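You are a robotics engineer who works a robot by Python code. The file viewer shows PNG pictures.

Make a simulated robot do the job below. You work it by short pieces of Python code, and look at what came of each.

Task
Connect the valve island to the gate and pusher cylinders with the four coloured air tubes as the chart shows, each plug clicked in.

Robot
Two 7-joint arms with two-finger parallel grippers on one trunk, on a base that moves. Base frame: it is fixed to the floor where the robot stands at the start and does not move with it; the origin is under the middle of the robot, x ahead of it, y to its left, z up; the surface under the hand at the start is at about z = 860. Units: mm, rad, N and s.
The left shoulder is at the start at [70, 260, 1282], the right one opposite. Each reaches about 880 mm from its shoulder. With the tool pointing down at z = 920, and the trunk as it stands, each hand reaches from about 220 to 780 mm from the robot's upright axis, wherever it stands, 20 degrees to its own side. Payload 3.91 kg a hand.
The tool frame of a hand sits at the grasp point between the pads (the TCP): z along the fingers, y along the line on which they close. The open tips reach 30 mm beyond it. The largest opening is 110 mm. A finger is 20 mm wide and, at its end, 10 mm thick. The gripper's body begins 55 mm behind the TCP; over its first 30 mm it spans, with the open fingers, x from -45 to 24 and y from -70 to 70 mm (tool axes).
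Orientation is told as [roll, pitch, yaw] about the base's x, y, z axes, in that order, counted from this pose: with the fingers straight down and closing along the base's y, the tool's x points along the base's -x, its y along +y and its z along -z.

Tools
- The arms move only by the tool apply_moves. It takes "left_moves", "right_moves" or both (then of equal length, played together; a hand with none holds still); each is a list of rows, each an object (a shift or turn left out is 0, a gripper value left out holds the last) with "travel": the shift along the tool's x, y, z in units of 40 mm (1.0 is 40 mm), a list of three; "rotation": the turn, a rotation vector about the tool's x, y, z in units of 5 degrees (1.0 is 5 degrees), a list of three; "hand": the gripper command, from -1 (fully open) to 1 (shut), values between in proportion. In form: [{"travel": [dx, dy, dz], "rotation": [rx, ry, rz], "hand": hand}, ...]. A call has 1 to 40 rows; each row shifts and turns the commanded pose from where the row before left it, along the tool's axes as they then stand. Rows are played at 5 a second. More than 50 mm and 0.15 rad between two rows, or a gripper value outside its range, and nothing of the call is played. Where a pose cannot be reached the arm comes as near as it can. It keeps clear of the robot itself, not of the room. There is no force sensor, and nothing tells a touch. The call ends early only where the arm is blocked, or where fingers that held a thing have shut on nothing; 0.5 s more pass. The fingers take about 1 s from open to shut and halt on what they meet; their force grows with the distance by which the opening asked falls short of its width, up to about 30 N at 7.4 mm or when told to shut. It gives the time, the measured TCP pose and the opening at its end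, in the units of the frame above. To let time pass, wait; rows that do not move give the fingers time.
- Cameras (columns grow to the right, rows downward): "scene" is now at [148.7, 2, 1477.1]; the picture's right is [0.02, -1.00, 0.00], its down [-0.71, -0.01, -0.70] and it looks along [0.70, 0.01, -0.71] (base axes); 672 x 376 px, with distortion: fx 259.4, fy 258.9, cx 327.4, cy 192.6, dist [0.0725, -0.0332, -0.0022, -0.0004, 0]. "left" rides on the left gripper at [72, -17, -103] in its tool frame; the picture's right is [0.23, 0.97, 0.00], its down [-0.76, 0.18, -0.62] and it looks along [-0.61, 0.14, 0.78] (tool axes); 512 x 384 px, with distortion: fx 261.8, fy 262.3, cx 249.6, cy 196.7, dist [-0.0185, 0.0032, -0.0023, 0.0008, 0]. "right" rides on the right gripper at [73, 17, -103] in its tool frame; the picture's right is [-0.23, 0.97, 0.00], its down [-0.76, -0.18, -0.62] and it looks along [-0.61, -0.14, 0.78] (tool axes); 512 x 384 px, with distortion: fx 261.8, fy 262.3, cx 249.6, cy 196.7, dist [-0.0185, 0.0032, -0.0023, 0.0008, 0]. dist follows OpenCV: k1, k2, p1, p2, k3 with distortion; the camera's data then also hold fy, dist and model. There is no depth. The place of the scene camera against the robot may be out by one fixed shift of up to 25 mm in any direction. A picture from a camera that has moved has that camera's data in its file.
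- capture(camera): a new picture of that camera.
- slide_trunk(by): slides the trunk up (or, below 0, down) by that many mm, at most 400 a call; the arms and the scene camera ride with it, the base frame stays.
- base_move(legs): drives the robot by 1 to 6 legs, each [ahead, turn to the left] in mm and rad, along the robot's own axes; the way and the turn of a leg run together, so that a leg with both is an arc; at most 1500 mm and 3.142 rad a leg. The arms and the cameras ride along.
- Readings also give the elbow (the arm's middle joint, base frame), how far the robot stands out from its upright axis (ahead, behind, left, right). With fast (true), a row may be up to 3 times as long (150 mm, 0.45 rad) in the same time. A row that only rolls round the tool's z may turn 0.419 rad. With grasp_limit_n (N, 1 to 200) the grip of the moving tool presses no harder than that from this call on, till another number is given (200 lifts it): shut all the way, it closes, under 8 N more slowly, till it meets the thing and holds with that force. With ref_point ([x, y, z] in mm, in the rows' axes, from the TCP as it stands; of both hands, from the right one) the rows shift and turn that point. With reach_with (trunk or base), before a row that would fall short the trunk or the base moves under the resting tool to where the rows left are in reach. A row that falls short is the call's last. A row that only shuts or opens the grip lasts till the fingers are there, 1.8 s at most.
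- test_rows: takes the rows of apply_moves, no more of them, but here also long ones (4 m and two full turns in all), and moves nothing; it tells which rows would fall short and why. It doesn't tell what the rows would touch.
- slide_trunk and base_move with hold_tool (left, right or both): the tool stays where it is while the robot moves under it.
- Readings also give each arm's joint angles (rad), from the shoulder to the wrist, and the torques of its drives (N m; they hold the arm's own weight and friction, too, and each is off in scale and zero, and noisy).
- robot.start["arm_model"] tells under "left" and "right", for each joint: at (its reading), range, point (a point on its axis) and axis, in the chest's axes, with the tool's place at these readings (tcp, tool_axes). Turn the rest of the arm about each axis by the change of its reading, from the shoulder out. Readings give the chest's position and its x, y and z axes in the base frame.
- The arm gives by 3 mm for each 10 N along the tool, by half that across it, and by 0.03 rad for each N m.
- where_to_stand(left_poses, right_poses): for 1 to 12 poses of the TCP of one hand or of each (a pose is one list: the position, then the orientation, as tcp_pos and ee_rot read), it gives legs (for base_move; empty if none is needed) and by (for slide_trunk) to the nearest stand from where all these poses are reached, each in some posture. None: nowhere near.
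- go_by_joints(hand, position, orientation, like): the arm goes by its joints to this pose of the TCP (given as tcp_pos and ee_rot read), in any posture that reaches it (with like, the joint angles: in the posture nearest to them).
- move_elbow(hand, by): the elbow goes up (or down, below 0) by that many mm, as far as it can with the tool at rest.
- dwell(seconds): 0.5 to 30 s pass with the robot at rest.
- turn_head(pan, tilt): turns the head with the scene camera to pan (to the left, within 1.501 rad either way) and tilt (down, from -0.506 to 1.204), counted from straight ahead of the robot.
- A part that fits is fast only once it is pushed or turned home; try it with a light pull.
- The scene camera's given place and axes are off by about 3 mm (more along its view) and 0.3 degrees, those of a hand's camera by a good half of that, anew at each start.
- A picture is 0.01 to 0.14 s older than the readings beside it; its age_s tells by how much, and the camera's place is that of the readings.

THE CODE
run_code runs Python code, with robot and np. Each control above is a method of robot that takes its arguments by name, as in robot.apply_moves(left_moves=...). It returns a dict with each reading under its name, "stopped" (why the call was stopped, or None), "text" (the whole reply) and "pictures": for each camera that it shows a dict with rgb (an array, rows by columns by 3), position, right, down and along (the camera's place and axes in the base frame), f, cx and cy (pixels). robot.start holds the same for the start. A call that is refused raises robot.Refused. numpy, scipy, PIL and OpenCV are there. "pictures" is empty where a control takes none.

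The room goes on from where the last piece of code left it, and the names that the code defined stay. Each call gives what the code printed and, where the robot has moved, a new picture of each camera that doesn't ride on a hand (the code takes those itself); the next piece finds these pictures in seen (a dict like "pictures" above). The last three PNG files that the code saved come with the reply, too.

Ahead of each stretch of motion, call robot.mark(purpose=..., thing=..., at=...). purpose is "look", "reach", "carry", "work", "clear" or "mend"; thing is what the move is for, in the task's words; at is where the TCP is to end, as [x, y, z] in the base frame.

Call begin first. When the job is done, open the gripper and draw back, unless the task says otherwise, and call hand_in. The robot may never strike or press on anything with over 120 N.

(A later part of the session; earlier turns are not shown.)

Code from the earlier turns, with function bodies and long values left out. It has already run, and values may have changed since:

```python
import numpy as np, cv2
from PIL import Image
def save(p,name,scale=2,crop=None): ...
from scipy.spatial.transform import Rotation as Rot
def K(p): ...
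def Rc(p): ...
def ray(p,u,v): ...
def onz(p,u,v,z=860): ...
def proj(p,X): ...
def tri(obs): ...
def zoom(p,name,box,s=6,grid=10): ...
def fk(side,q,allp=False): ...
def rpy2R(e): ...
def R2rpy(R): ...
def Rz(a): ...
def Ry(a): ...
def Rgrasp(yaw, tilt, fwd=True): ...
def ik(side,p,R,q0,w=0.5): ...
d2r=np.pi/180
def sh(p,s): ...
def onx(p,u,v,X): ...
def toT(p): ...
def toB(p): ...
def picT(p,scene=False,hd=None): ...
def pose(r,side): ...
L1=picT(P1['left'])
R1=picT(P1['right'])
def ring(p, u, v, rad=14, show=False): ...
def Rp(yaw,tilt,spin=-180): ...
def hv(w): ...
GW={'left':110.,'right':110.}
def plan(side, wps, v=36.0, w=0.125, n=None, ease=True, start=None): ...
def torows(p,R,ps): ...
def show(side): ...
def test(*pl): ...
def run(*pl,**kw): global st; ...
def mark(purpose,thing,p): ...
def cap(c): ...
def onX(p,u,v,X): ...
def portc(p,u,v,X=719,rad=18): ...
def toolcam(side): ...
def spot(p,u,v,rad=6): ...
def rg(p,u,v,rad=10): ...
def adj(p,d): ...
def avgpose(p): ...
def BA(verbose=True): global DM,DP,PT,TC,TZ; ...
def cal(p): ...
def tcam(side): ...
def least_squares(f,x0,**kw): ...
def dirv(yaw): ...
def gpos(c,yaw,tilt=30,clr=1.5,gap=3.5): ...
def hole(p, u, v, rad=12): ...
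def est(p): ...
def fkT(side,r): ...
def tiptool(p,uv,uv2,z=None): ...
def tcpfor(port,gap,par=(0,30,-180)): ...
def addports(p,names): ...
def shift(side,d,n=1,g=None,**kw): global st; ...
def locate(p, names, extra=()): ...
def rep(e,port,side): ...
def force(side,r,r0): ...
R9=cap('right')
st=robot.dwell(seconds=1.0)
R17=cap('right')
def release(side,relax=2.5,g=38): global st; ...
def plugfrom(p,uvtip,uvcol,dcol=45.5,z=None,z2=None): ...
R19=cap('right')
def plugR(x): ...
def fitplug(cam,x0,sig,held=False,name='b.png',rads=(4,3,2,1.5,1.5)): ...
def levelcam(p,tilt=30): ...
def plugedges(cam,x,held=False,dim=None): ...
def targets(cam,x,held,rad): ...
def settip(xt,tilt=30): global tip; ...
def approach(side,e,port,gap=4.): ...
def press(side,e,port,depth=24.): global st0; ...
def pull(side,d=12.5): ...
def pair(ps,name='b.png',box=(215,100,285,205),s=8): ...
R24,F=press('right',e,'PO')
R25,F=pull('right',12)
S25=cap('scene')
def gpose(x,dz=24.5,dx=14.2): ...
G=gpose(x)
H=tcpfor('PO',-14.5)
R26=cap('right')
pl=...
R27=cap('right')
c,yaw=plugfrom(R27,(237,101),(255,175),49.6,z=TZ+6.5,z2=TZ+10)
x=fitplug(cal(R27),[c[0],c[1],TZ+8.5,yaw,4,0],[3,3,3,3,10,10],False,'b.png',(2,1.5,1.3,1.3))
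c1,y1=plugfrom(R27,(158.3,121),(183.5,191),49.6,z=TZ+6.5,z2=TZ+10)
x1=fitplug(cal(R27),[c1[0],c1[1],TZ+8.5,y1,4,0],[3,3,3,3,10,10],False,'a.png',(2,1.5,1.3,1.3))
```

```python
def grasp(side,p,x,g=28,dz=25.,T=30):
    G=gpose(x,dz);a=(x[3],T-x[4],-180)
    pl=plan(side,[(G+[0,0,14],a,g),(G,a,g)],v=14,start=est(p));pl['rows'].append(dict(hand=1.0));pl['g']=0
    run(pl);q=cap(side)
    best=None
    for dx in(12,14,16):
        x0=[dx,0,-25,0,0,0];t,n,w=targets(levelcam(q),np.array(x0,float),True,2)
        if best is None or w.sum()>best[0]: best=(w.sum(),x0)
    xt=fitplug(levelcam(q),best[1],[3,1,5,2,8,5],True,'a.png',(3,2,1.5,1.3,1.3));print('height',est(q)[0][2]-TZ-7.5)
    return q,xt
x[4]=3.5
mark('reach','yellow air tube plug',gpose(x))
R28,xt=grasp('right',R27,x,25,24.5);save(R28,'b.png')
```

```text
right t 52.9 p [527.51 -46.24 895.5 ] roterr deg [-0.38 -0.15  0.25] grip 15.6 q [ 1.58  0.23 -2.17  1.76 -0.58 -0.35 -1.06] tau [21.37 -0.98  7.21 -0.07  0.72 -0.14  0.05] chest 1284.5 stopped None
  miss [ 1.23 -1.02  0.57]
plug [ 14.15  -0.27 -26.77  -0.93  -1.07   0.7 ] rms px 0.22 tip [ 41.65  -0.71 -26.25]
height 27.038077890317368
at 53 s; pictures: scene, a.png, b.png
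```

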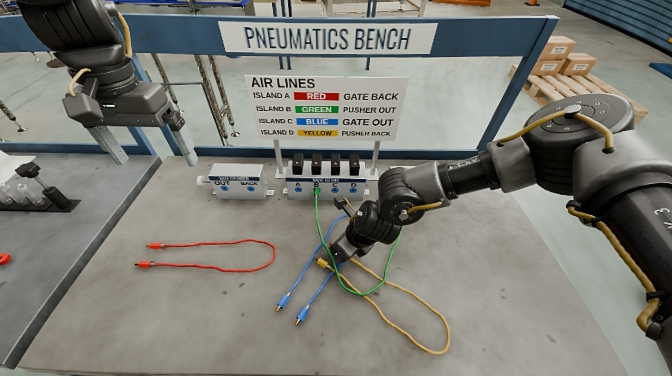

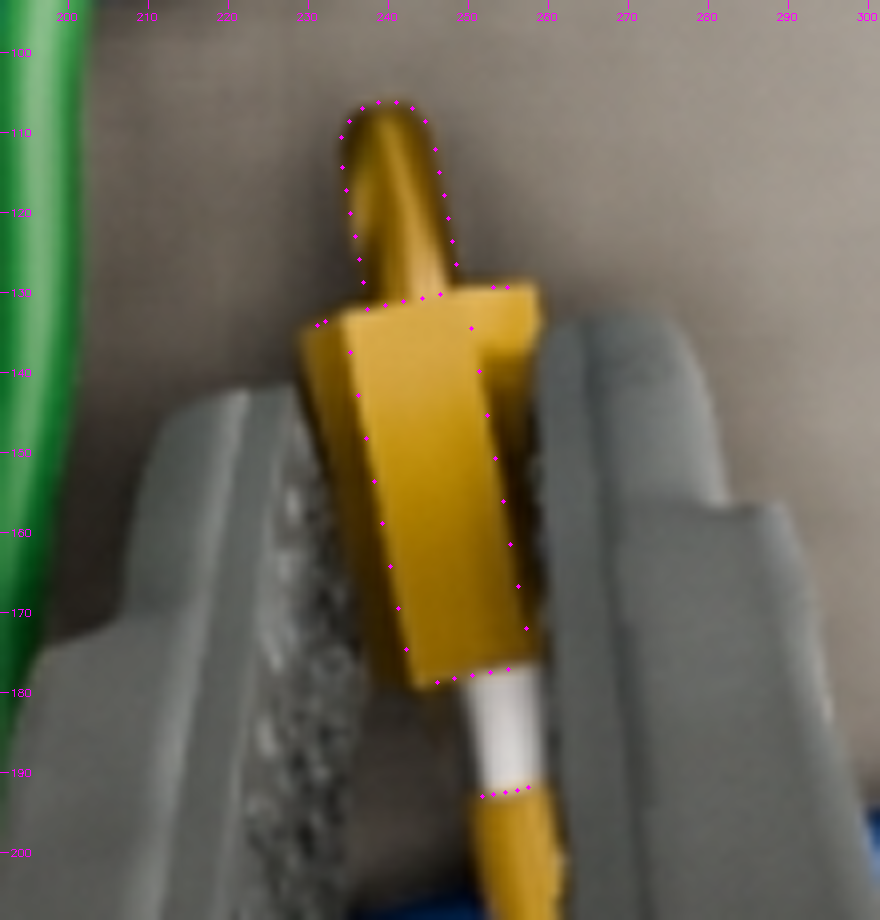

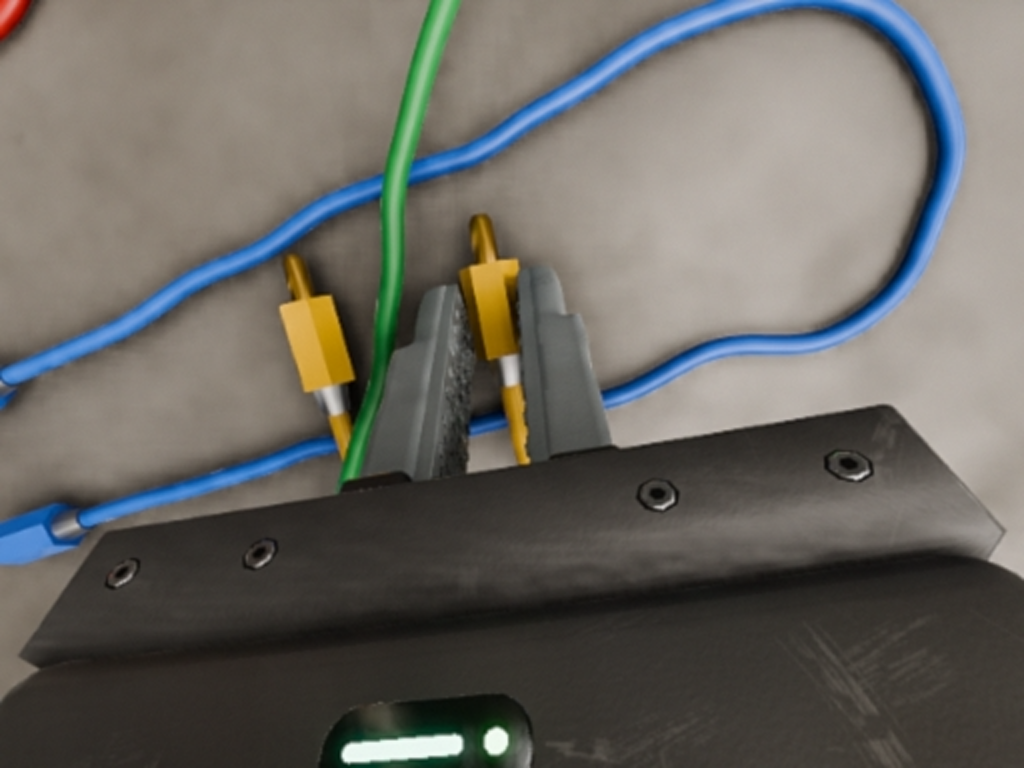

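```python
settip(xt);e=est(R28);par=(0,30,-180)
mark('carry','yellow air tube plug to valve island port D',tcpfor('D',-14.5))
pl=plan('right',[(e[0]+[5,0,26],(x[3]-2,27,-180),0),([585,-72,945],(20,30,-180),0),(tcpfor('D',42),par,0),(tcpfor('D',22),par,0)],start=e,v=26);run(pl)
R29=cap('right');save(R29,'a.png')
xt=fitplug(levelcam(R29),xt,[3,1,3,2,5,5],True,'b.png',(2,1.5,1.3,1.3));settip(xt)
e=locate(R29,['C','D']);rep(e,'D','right')
```

```text
right t 55.7 p [651.43 -83.83 938.1 ] roterr deg [-0.1   0.09 -0.08] grip 15.6 q [ 1.62  0.09 -2.08  1.39 -0.95 -0.37 -0.27] tau [25.02  0.35  6.69 -1.29  0.27 -0.54  0.08] chest 1282.1 stopped None
  miss [-2.06  1.77  0.87]
plug [ 14.1   -0.23 -27.1   -0.4   -1.04   0.7 ] rms px 0.21 tip [ 41.6   -0.42 -26.6 ]
fit [ 0.31  0.43 -0.89 -0.02 -0.09  0.06] [-0.19  0.02  0.2   0.  ]
tcp [650.91 -83.67 939.39] rot [-0.03  0.12 -0.08] tip-port [-24.69   2.15   1.73] fk [651.72 -84.59 938.97]
at 56 s; pictures: scene, a.png, b.png
```

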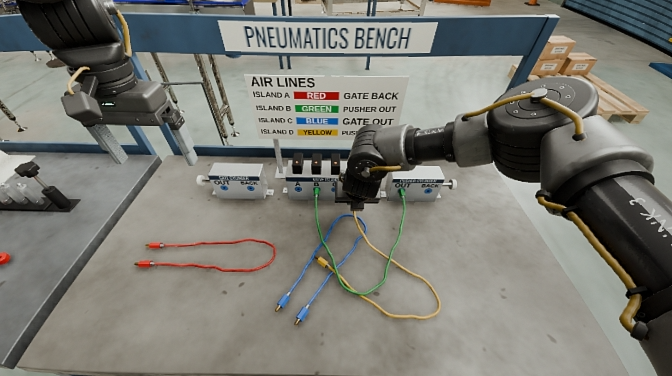

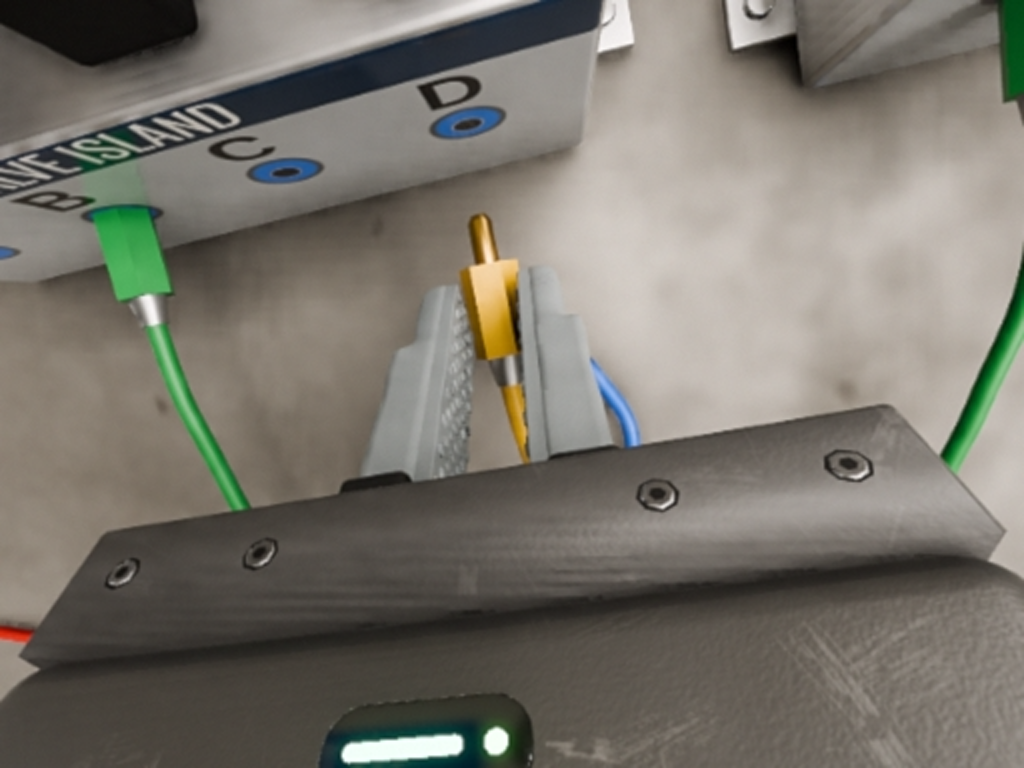

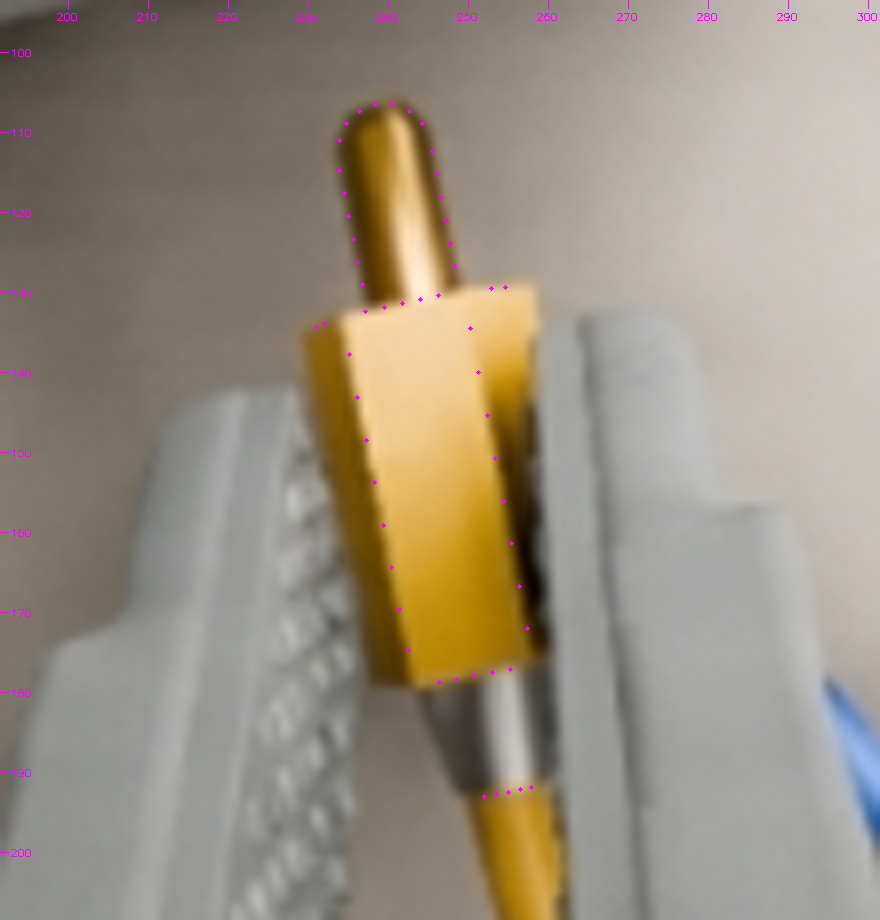

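```python
approach('right',e,'D')
R30=cap('right');save(R30,'a.png');zoom(R30,'b.png',(195,65,295,165),8)
e=locate(R30,['C','D']);rep(e,'D','right')
```

```text
right t 56.6 p [672.87 -86.63 937.6 ] roterr deg [-0.1   0.09 -0.08] grip 15.6 q [ 1.61  0.08 -2.09  1.29 -0.91 -0.33 -0.34] tau [24.79  0.    6.45 -1.4   0.39 -0.52  0.07] chest 1282.1 stopped None
fit [-0.97  1.46 -1.69 -0.33 -0.54 -0.34] [-0.35  0.19  0.27 -0.09]
tcp [672.1  -86.21 938.24] rot [-0.05  0.11 -0.03] tip-port [-3.49 -0.37  0.58] fk [673.27 -86.46 937.8 ]
at 57 s; pictures: scene, a.png, b.png
```

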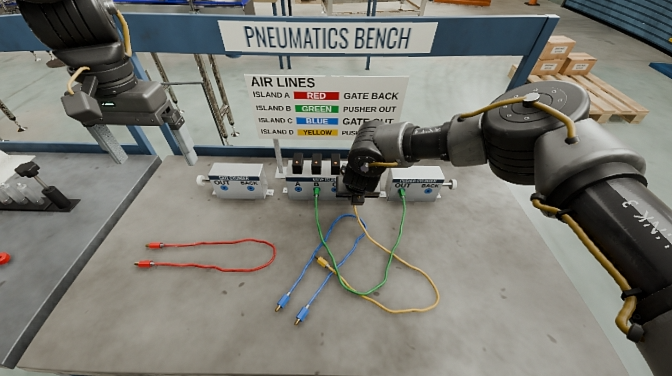

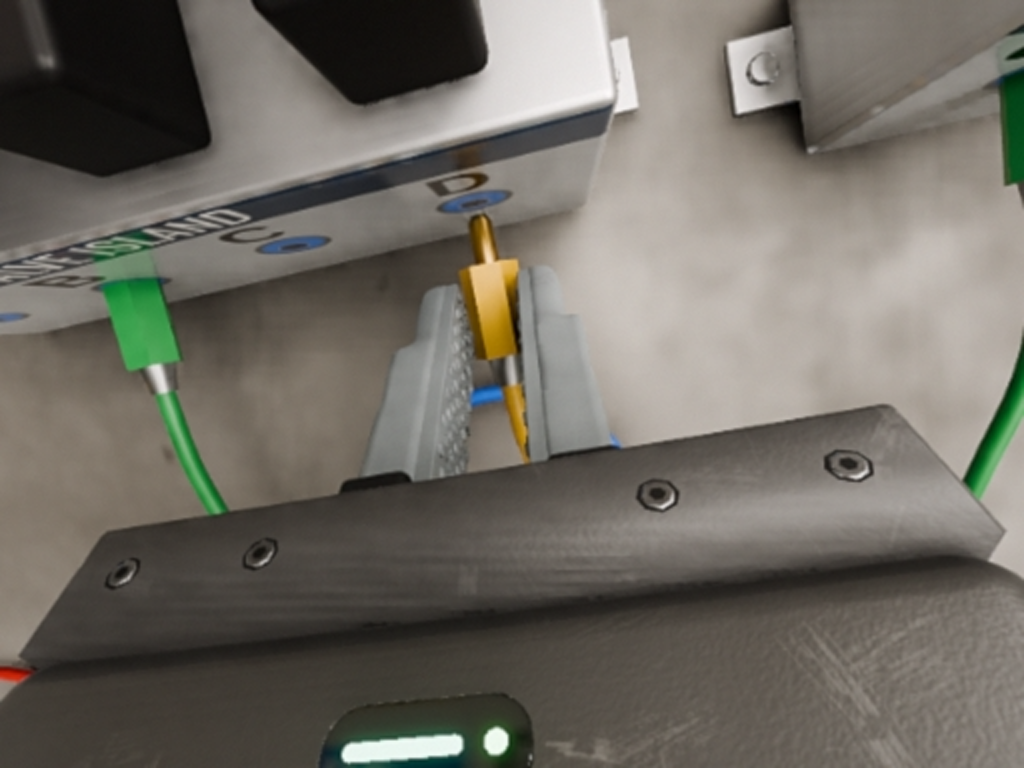

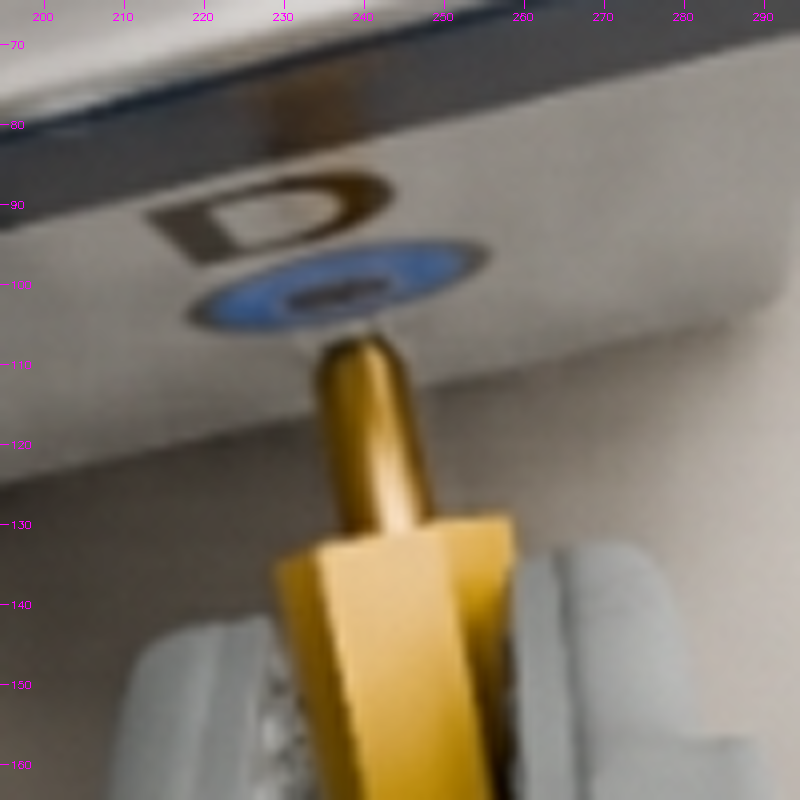

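```python
mark('work','yellow air tube plug pressed home in port D',tcpfor('D',-14.5))
R31,F=press('right',e,'D',25.5);pair([R30,R31])
```

```text
right t 58.8 p [692.1  -85.61 937.6 ] roterr deg [-0.1   1.52  0.09] grip 15.6 q [ 1.59  0.04 -2.09  1.14 -0.9  -0.23 -0.42] tau [31.71  1.94  7.32 -7.94  3.4  -3.75  0.11] chest 1281.8 stopped None
force [21.72  3.26 -2.42]
at 59 s; pictures: scene, b.png
```

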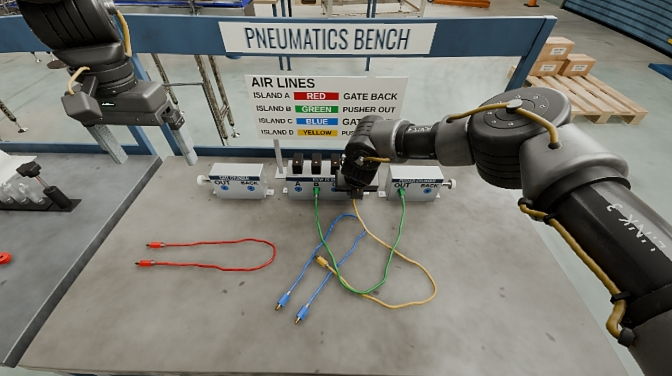

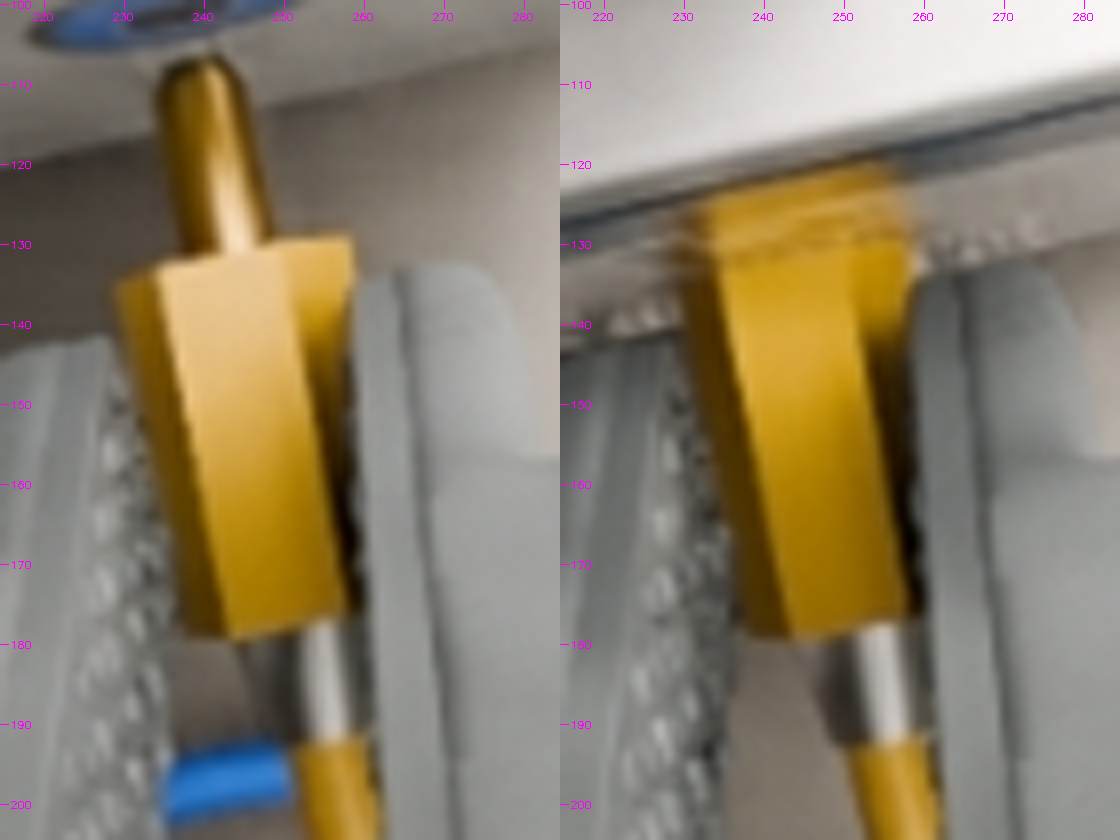

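```python
mark('work','light pull on the yellow plug in port D',tcpfor('D',-14.5))
R32,F=pull('right',13);pair([R31,R32])
S32=cap('scene');zoom(S32,'a.png',(290,225,400,315),10)
print(proj(cal(S32),x1[:3]))
```

```text
right t 59.6 p [690.53 -86.29 936.2 ] roterr deg [ 0.25 -0.25 -0.22] grip 15.6 q [ 1.59  0.06 -2.09  1.21 -0.89 -0.29 -0.39] tau [22.28 -0.84  5.75 -0.4   0.19  0.22  0.09] chest 1281.7 stopped None
force [-1.81  0.59 -3.31]
[322.21 262.16]
at 60 s; pictures: scene, b.png, a.png
```

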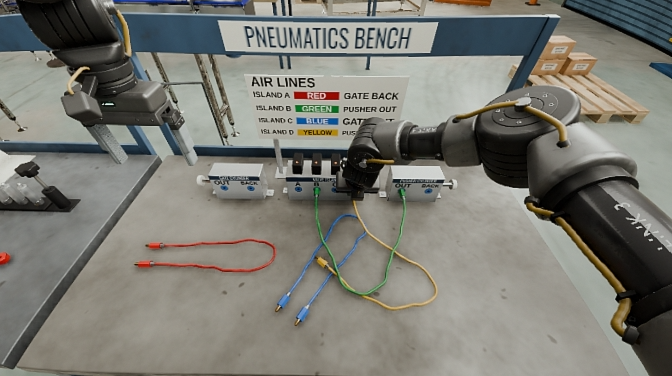

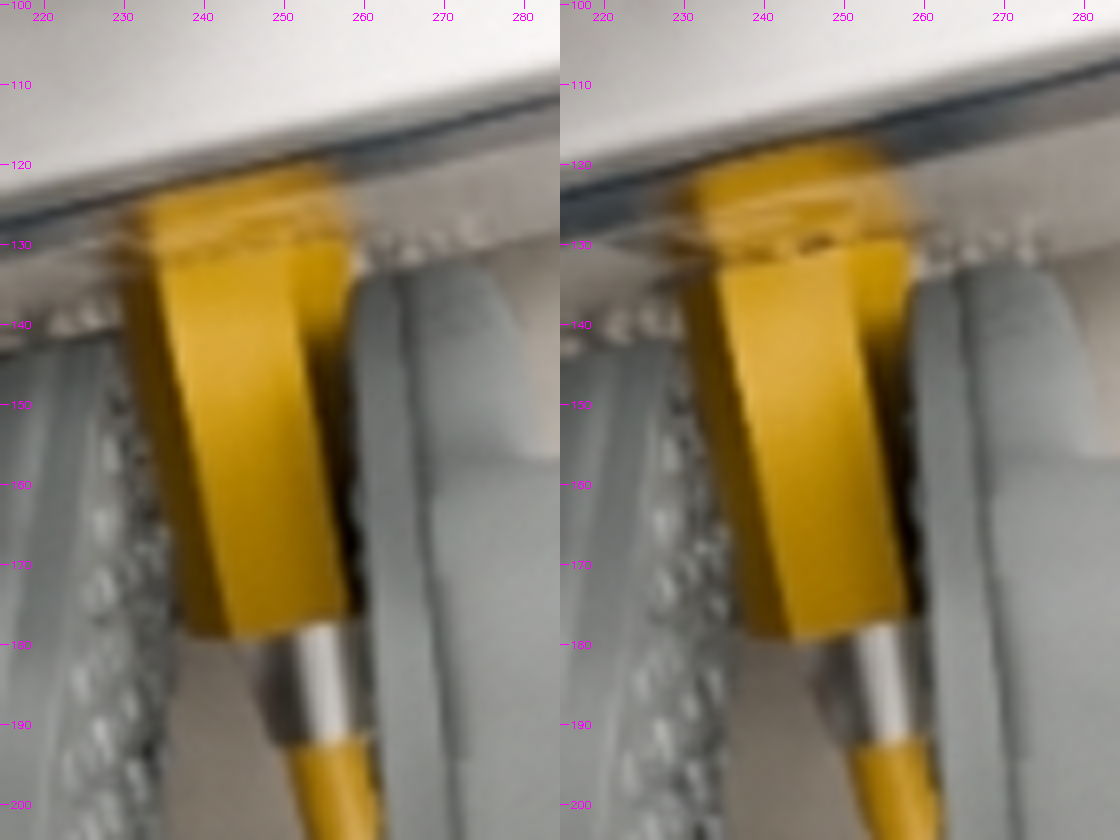

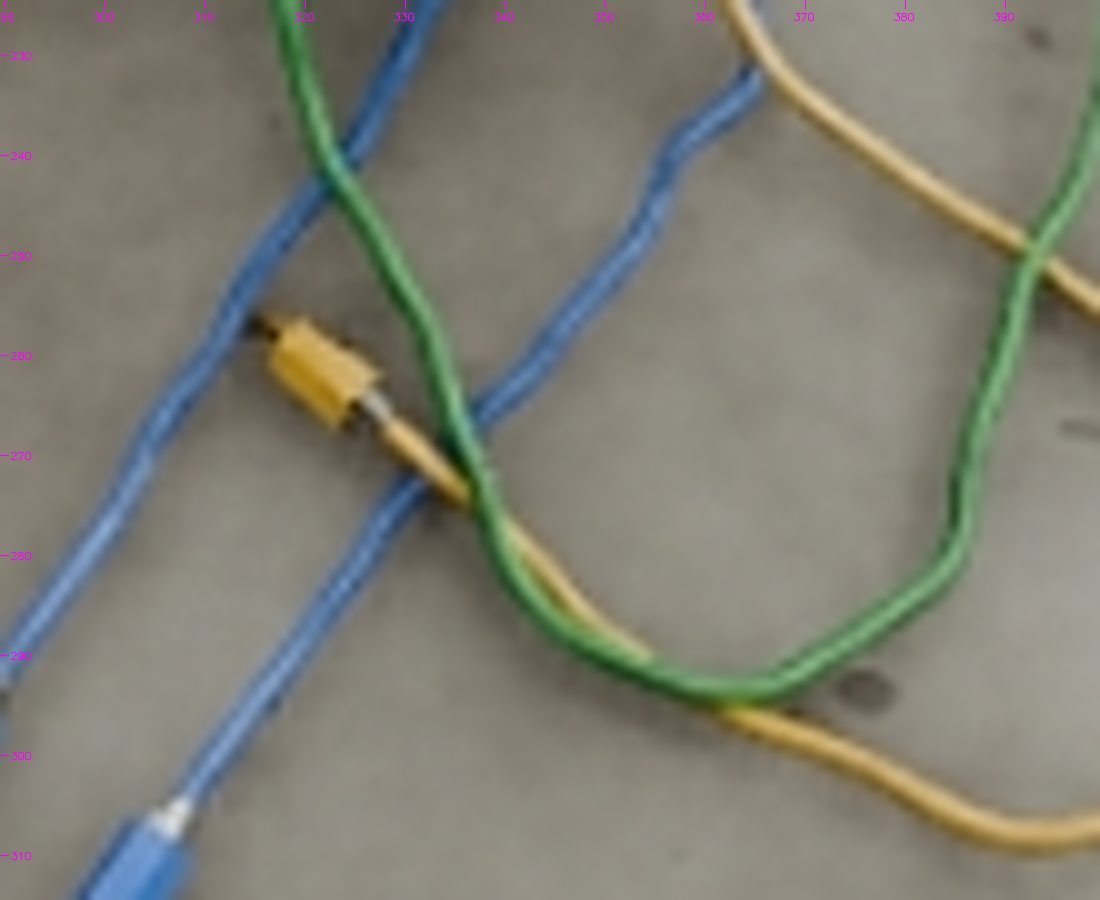

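```python
c,yaw=plugfrom(S32,(314.2,256.2),(327.2,265.2),z=TZ+6.5,z2=TZ+10)
x=np.array([c[0]-1,c[1]+1,TZ+9,yaw,3,0]);G=gpose(x)
H=tcpfor('D',-14.5)
mark('clear','yellow air tube plug in port D',H+[-20,0,35])
release('right',4.5,34)
R33=cap('right')
pair([R32,R33,R26],box=(215,105,275,185),s=8)
```

```text
plug [495.46  -0.3  868.74] yaw 52.12477506258688 len 44.0812544132969
right t 60.6 p [693.81 -85.4  935.7 ] roterr deg [ 0.25 -0.02 -0.22] grip 33.4 q [ 1.58  0.05 -2.09  1.18 -0.89 -0.28 -0.4 ] tau [25.42 -0.76  6.4  -1.94  0.3  -0.42  0.08] chest 1282.2 stopped None
at 61 s; pictures: scene, b.png
```

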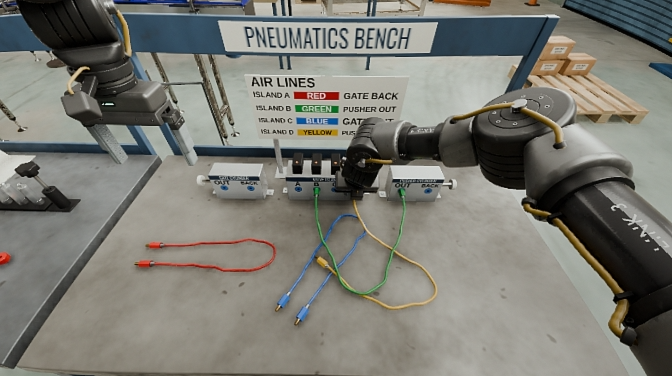

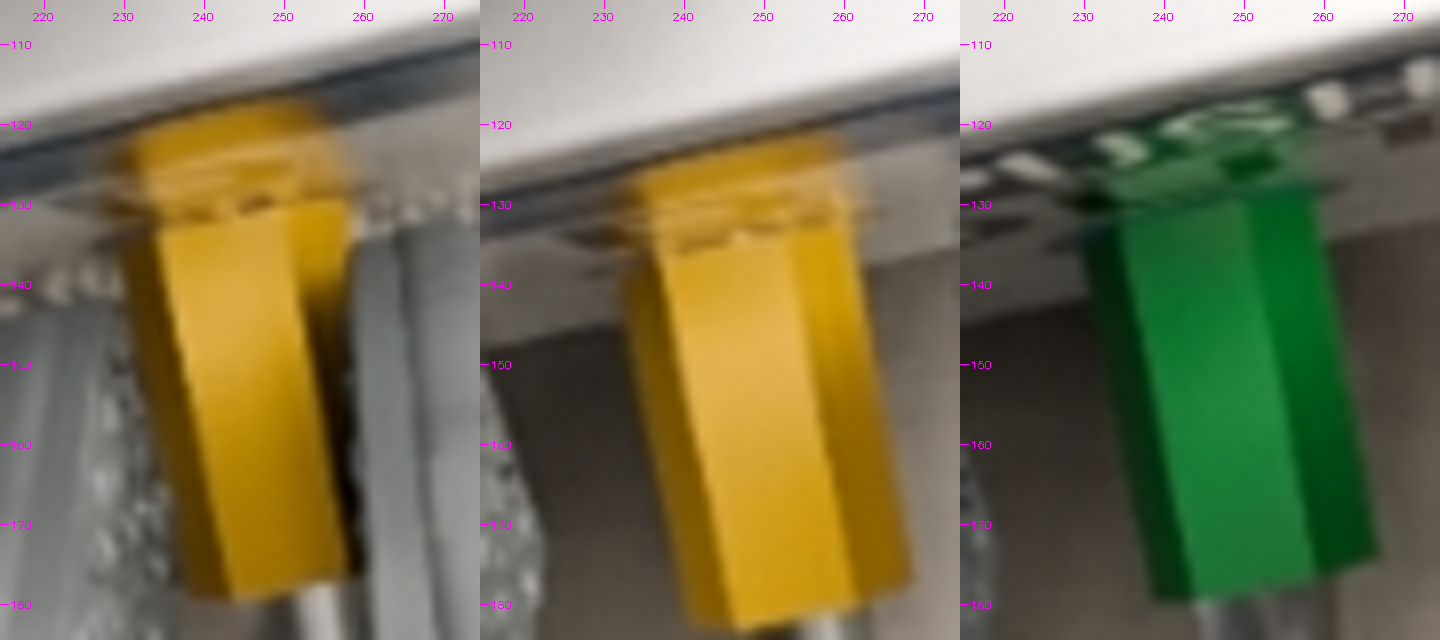

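```python
def rectify(p,port,z=None,w=22,x0=-32,x1=8,s=20):
    c=cal(p);P_=PT[port];z=P_[2] if z is None else z
    xs=P_[0]+np.arange(x1,x0,-1/s);ys=P_[1]+np.arange(w,-w,-1/s)
    g=np.stack(np.meshgrid(xs,ys,indexing='ij'),-1);Q=np.c_[g.reshape(-1,2),np.full(g.shape[0]*g.shape[1],z)]
    Xc=(Q-c['position'])@Rc(c);a=Xc[:,0]/Xc[:,2];b=Xc[:,1]/Xc[:,2];r2=a*a+b*b;k1,k2,p1,p2,_=c['dist'];k=1+k1*r2+k2*r2*r2
    u=(a*k+2*p1*a*b+p2*(r2+2*a*a))*c['f']+c['cx'];v=(b*k+p1*(r2+2*b*b)+2*p2*a*b)*c['fy']+c['cy']
    im=cv2.remap(p['rgb'],u.reshape(g.shape[:2]).astype(np.float32),v.reshape(g.shape[:2]).astype(np.float32),cv2.INTER_CUBIC)
    im=(255*(im/255.)**.7).astype(np.uint8)
    for i in range(0,x1-x0): cv2.line(im,(0,i*s),(14 if (x1-i)%5==0 else 6,i*s),(255,0,255),1)
    return im
Image.fromarray(np.hstack([rectify(p,'D',w=13,s=18) for p in(R31,R32,R33)])).save('a.png')
Image.fromarray(np.hstack([rectify(p,'PO',w=13,s=18) for p in(R24,R25,R26)])).save('b.png')
Image.fromarray(np.hstack([rectify(p,'B',w=13,s=18) for p in(R17,R19,R9)])).save('c.png')
```

```text
at 61 s; pictures: a.png, b.png, c.png
```

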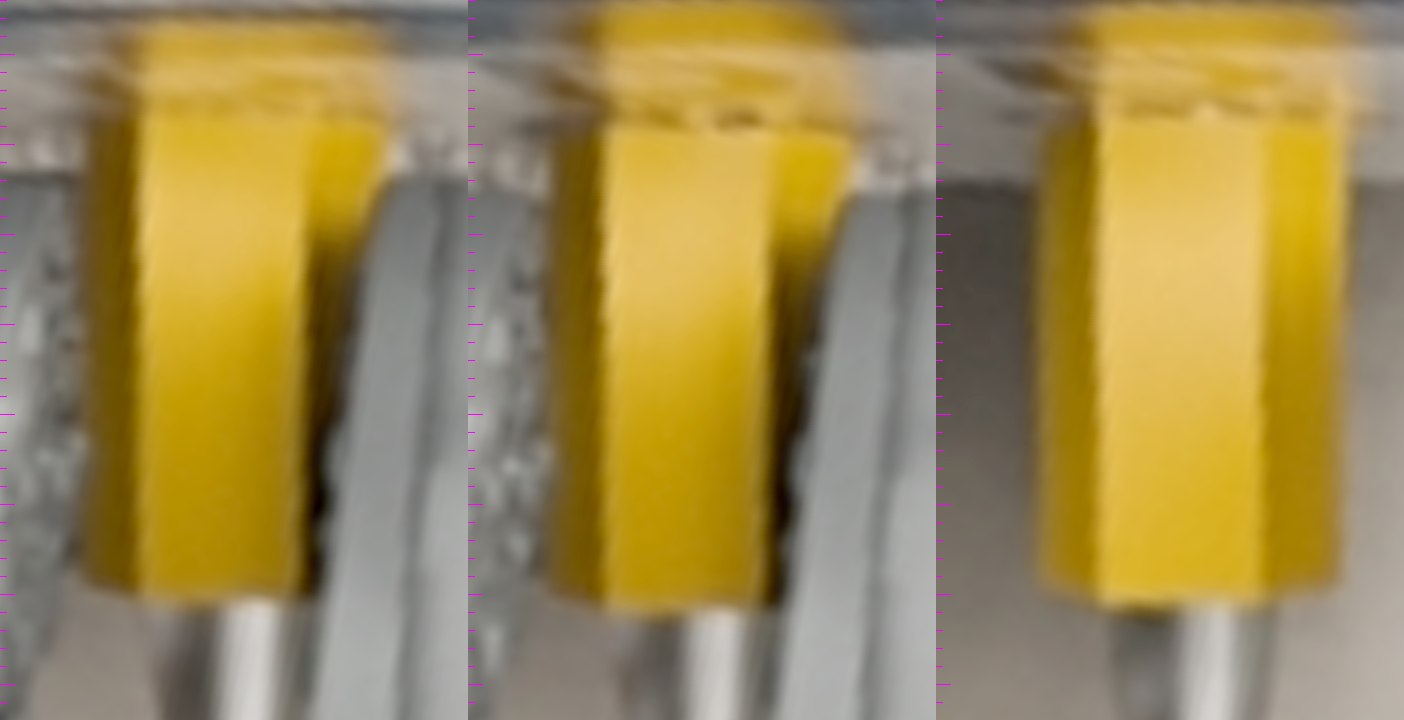

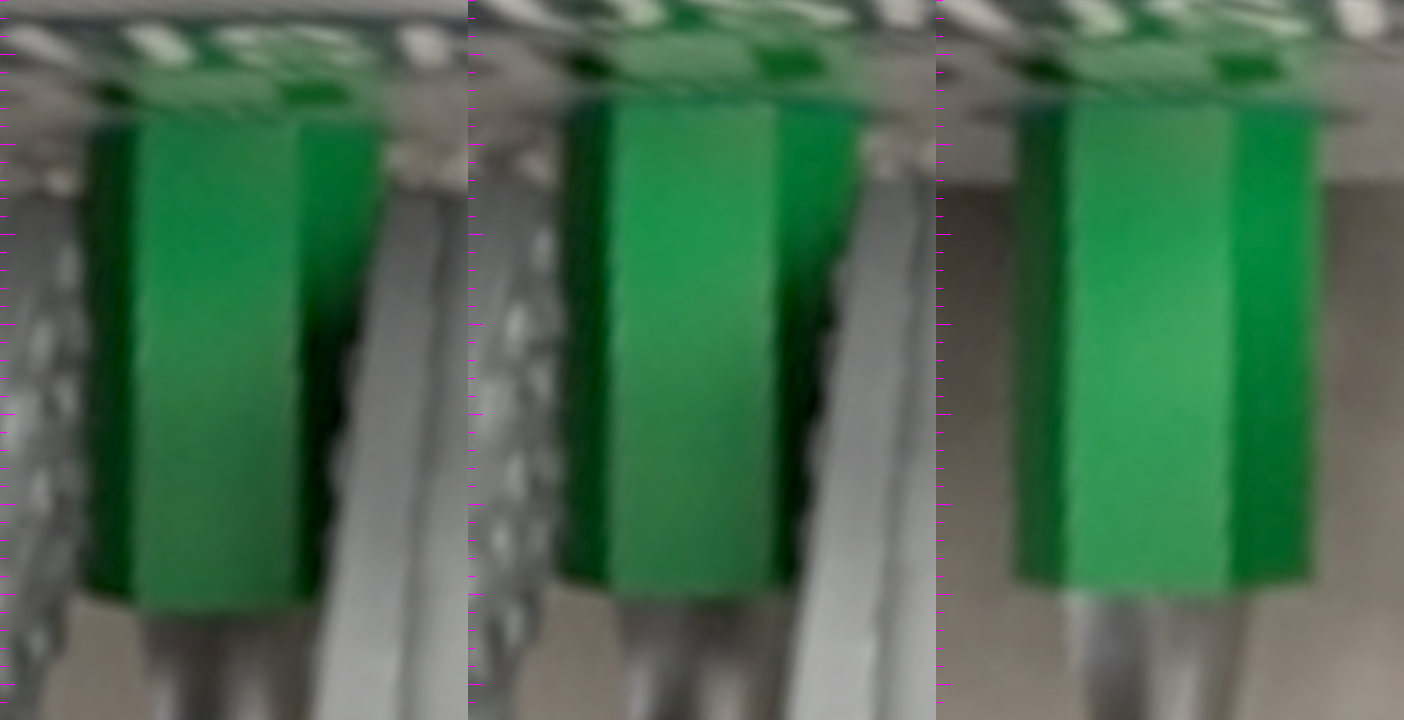

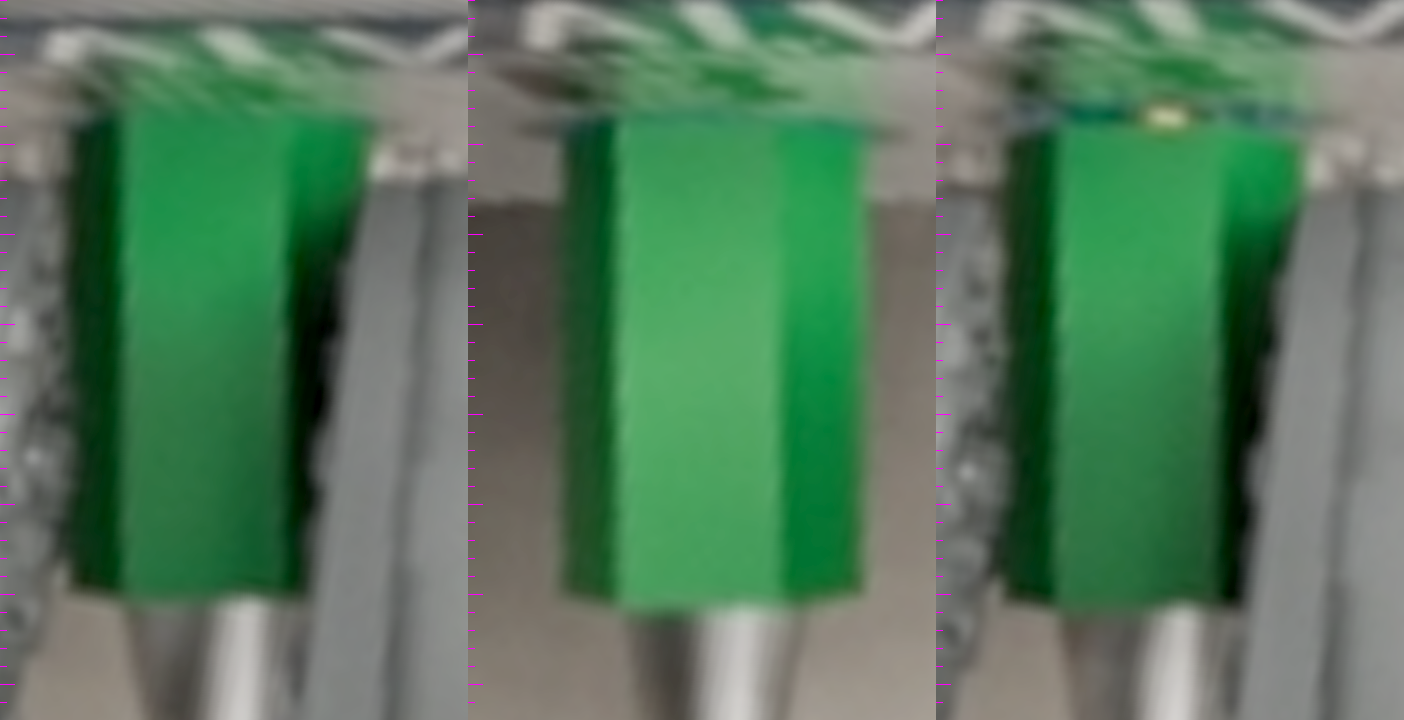

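```python
mark('work','yellow air tube plug pressed fully home in port D',H)
R=pose(st,'right')[1]
st=robot.apply_moves(right_moves=[dict(travel=[float(v) for v in R.T@[-2.3,-1.2,-.3]/40],hand=hv(26)),dict(hand=1.0)]);GW['right']=0;show('right')
R34=cap('right');print(force('right',st,st0))
shift('right',[[4,0,.3],[4,0,.3],[2.5,0,0]])
R35=cap('right');print(force('right',st,st0))
Image.fromarray(np.hstack([rectify(p,'D',w=13,s=18) for p in(R31,R34,R35)])).save('a.png')
```

```text
right t 61.6 p [691.99 -86.27 933.2 ] roterr deg [ 0.35 -0.08 -0.11] grip 15.5 q [ 1.59  0.06 -2.09  1.19 -0.89 -0.29 -0.4 ] tau [24.76 -0.37  5.91 -1.65  0.01 -0.29  0.04] chest 1282.6 stopped None
[-1.44 -0.87  0.18]
right t 62.5 p [692.86 -85.69 934.9 ] roterr deg [ 0.1   1.18 -0.08] grip 15.5 q [ 1.58  0.05 -2.09  1.15 -0.89 -0.24 -0.42] tau [31.96  1.82  6.82 -7.31  2.37 -3.36 -0.05] chest 1282.8 stopped None
[16.55  0.8   0.76]
at 62 s; pictures: scene, a.png
```

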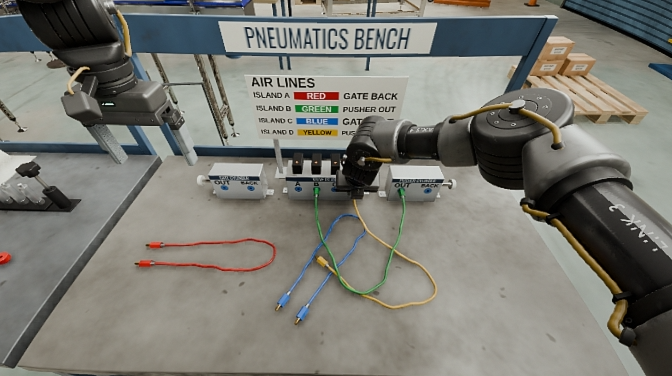

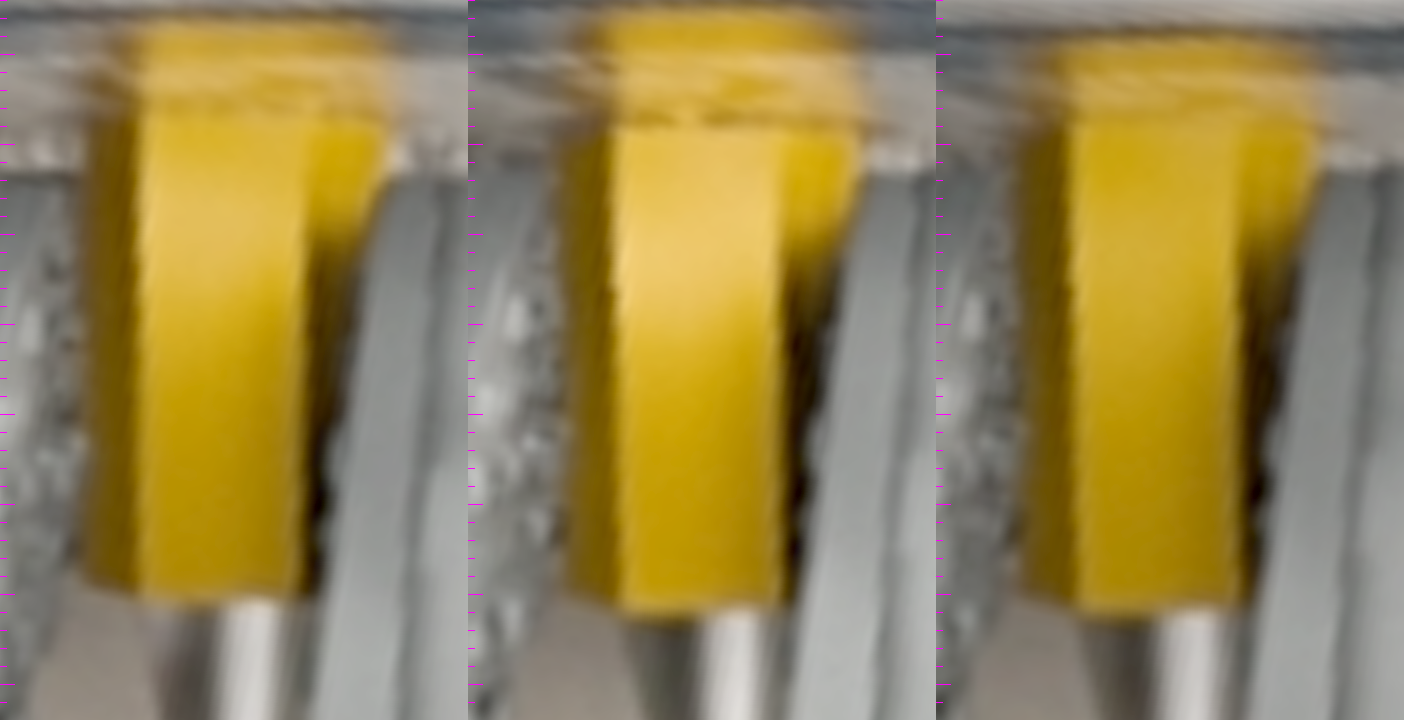

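```python
mark('clear','yellow air tube plug in port D',H+[-20,0,35])
R=pose(st,'right')[1]
st=robot.apply_moves(right_moves=[dict(travel=[float(v) for v in R.T@[-5.2,0,0]/40])]*2+[dict(hand=hv(34))]);GW['right']=34;show('right')
R36=cap('right')
Image.fromarray(np.hstack([rectify(p,'D',w=16,s=18) for p in(R33,R36)])).save('a.png');save(R36,'b.png')
```

```text
right t 63.4 p [691.79 -86.33 936.2 ] roterr deg [ 0.2  -0.14 -0.14] grip 33.2 q [ 1.59  0.06 -2.09  1.2  -0.89 -0.29 -0.4 ] tau [25.62  0.47  6.11 -1.69  0.48 -0.55  0.03] chest 1283.3 stopped None
at 63 s; pictures: scene, a.png, b.png
```

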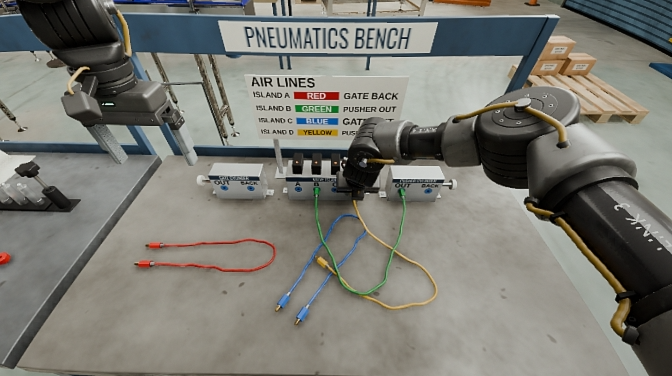

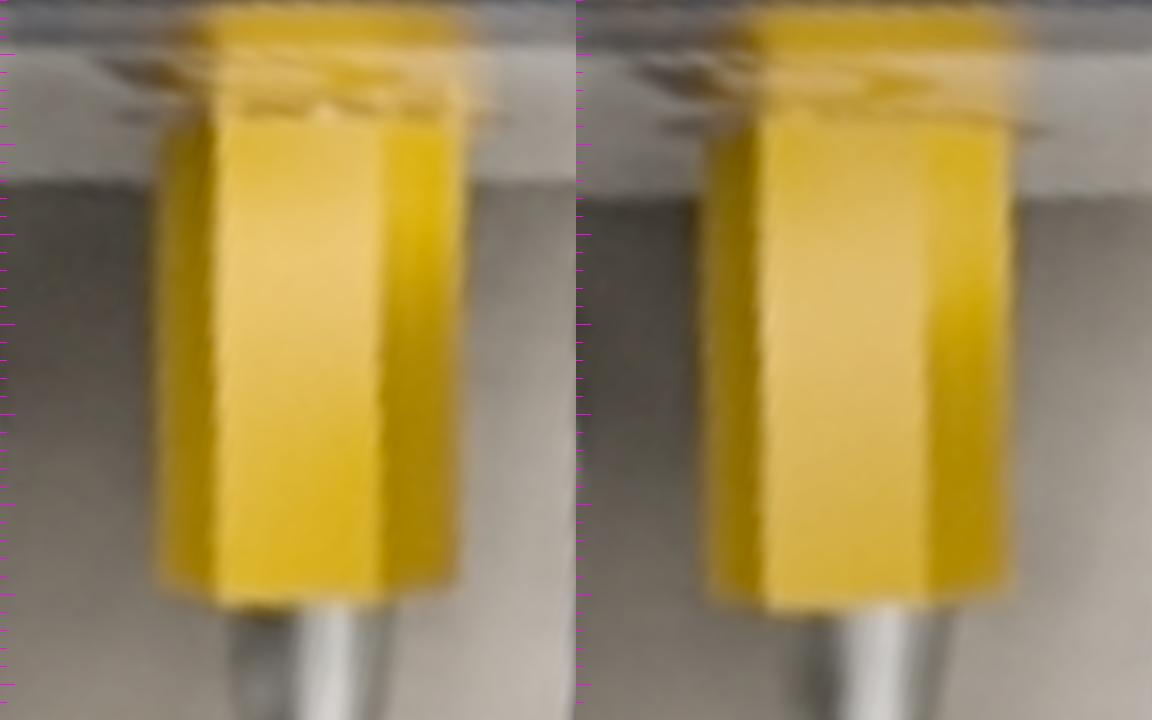

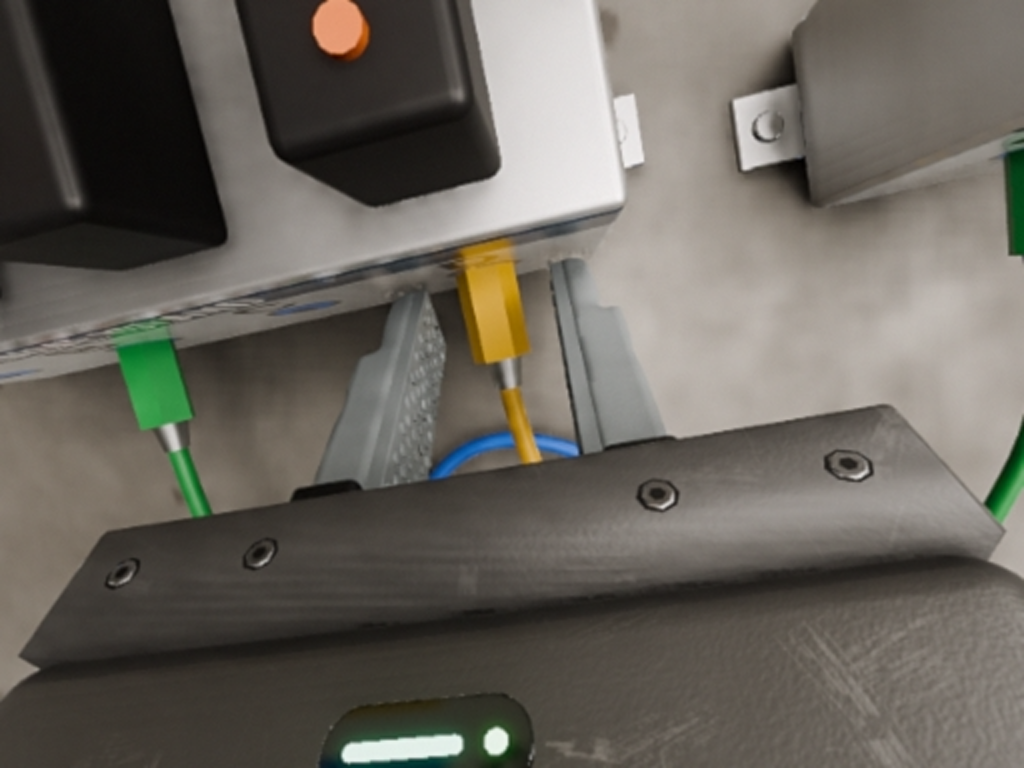

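```python
mark('reach','other plug of the yellow air tube',G)
pl=plan('right',[(H+[-20,0,35],(0,30,-180),34),([580,-50,985],(26,28,-180),30),(G+[8,-3,66],(yaw-2,27,-180),25),(G+[0,0,28],(yaw,27,-180),25)],v=32)
run(pl)
R37=cap('right');save(R37,'a.png');zoom(R37,'b.png',(195,90,305,220),8)
```

```text
right t 66.1 p [484.52  -9.53 921.2 ] roterr deg [0.13 0.09 0.02] grip 24.5 q [ 1.6   0.17 -2.1   1.89 -0.68 -0.44 -0.91] tau [20.74 -0.36  7.35  0.17  0.75 -0.19  0.02] chest 1283.5 stopped None
  miss [-2.02 -0.05 -1.5 ]
at 66 s; pictures: scene, a.png, b.png
```

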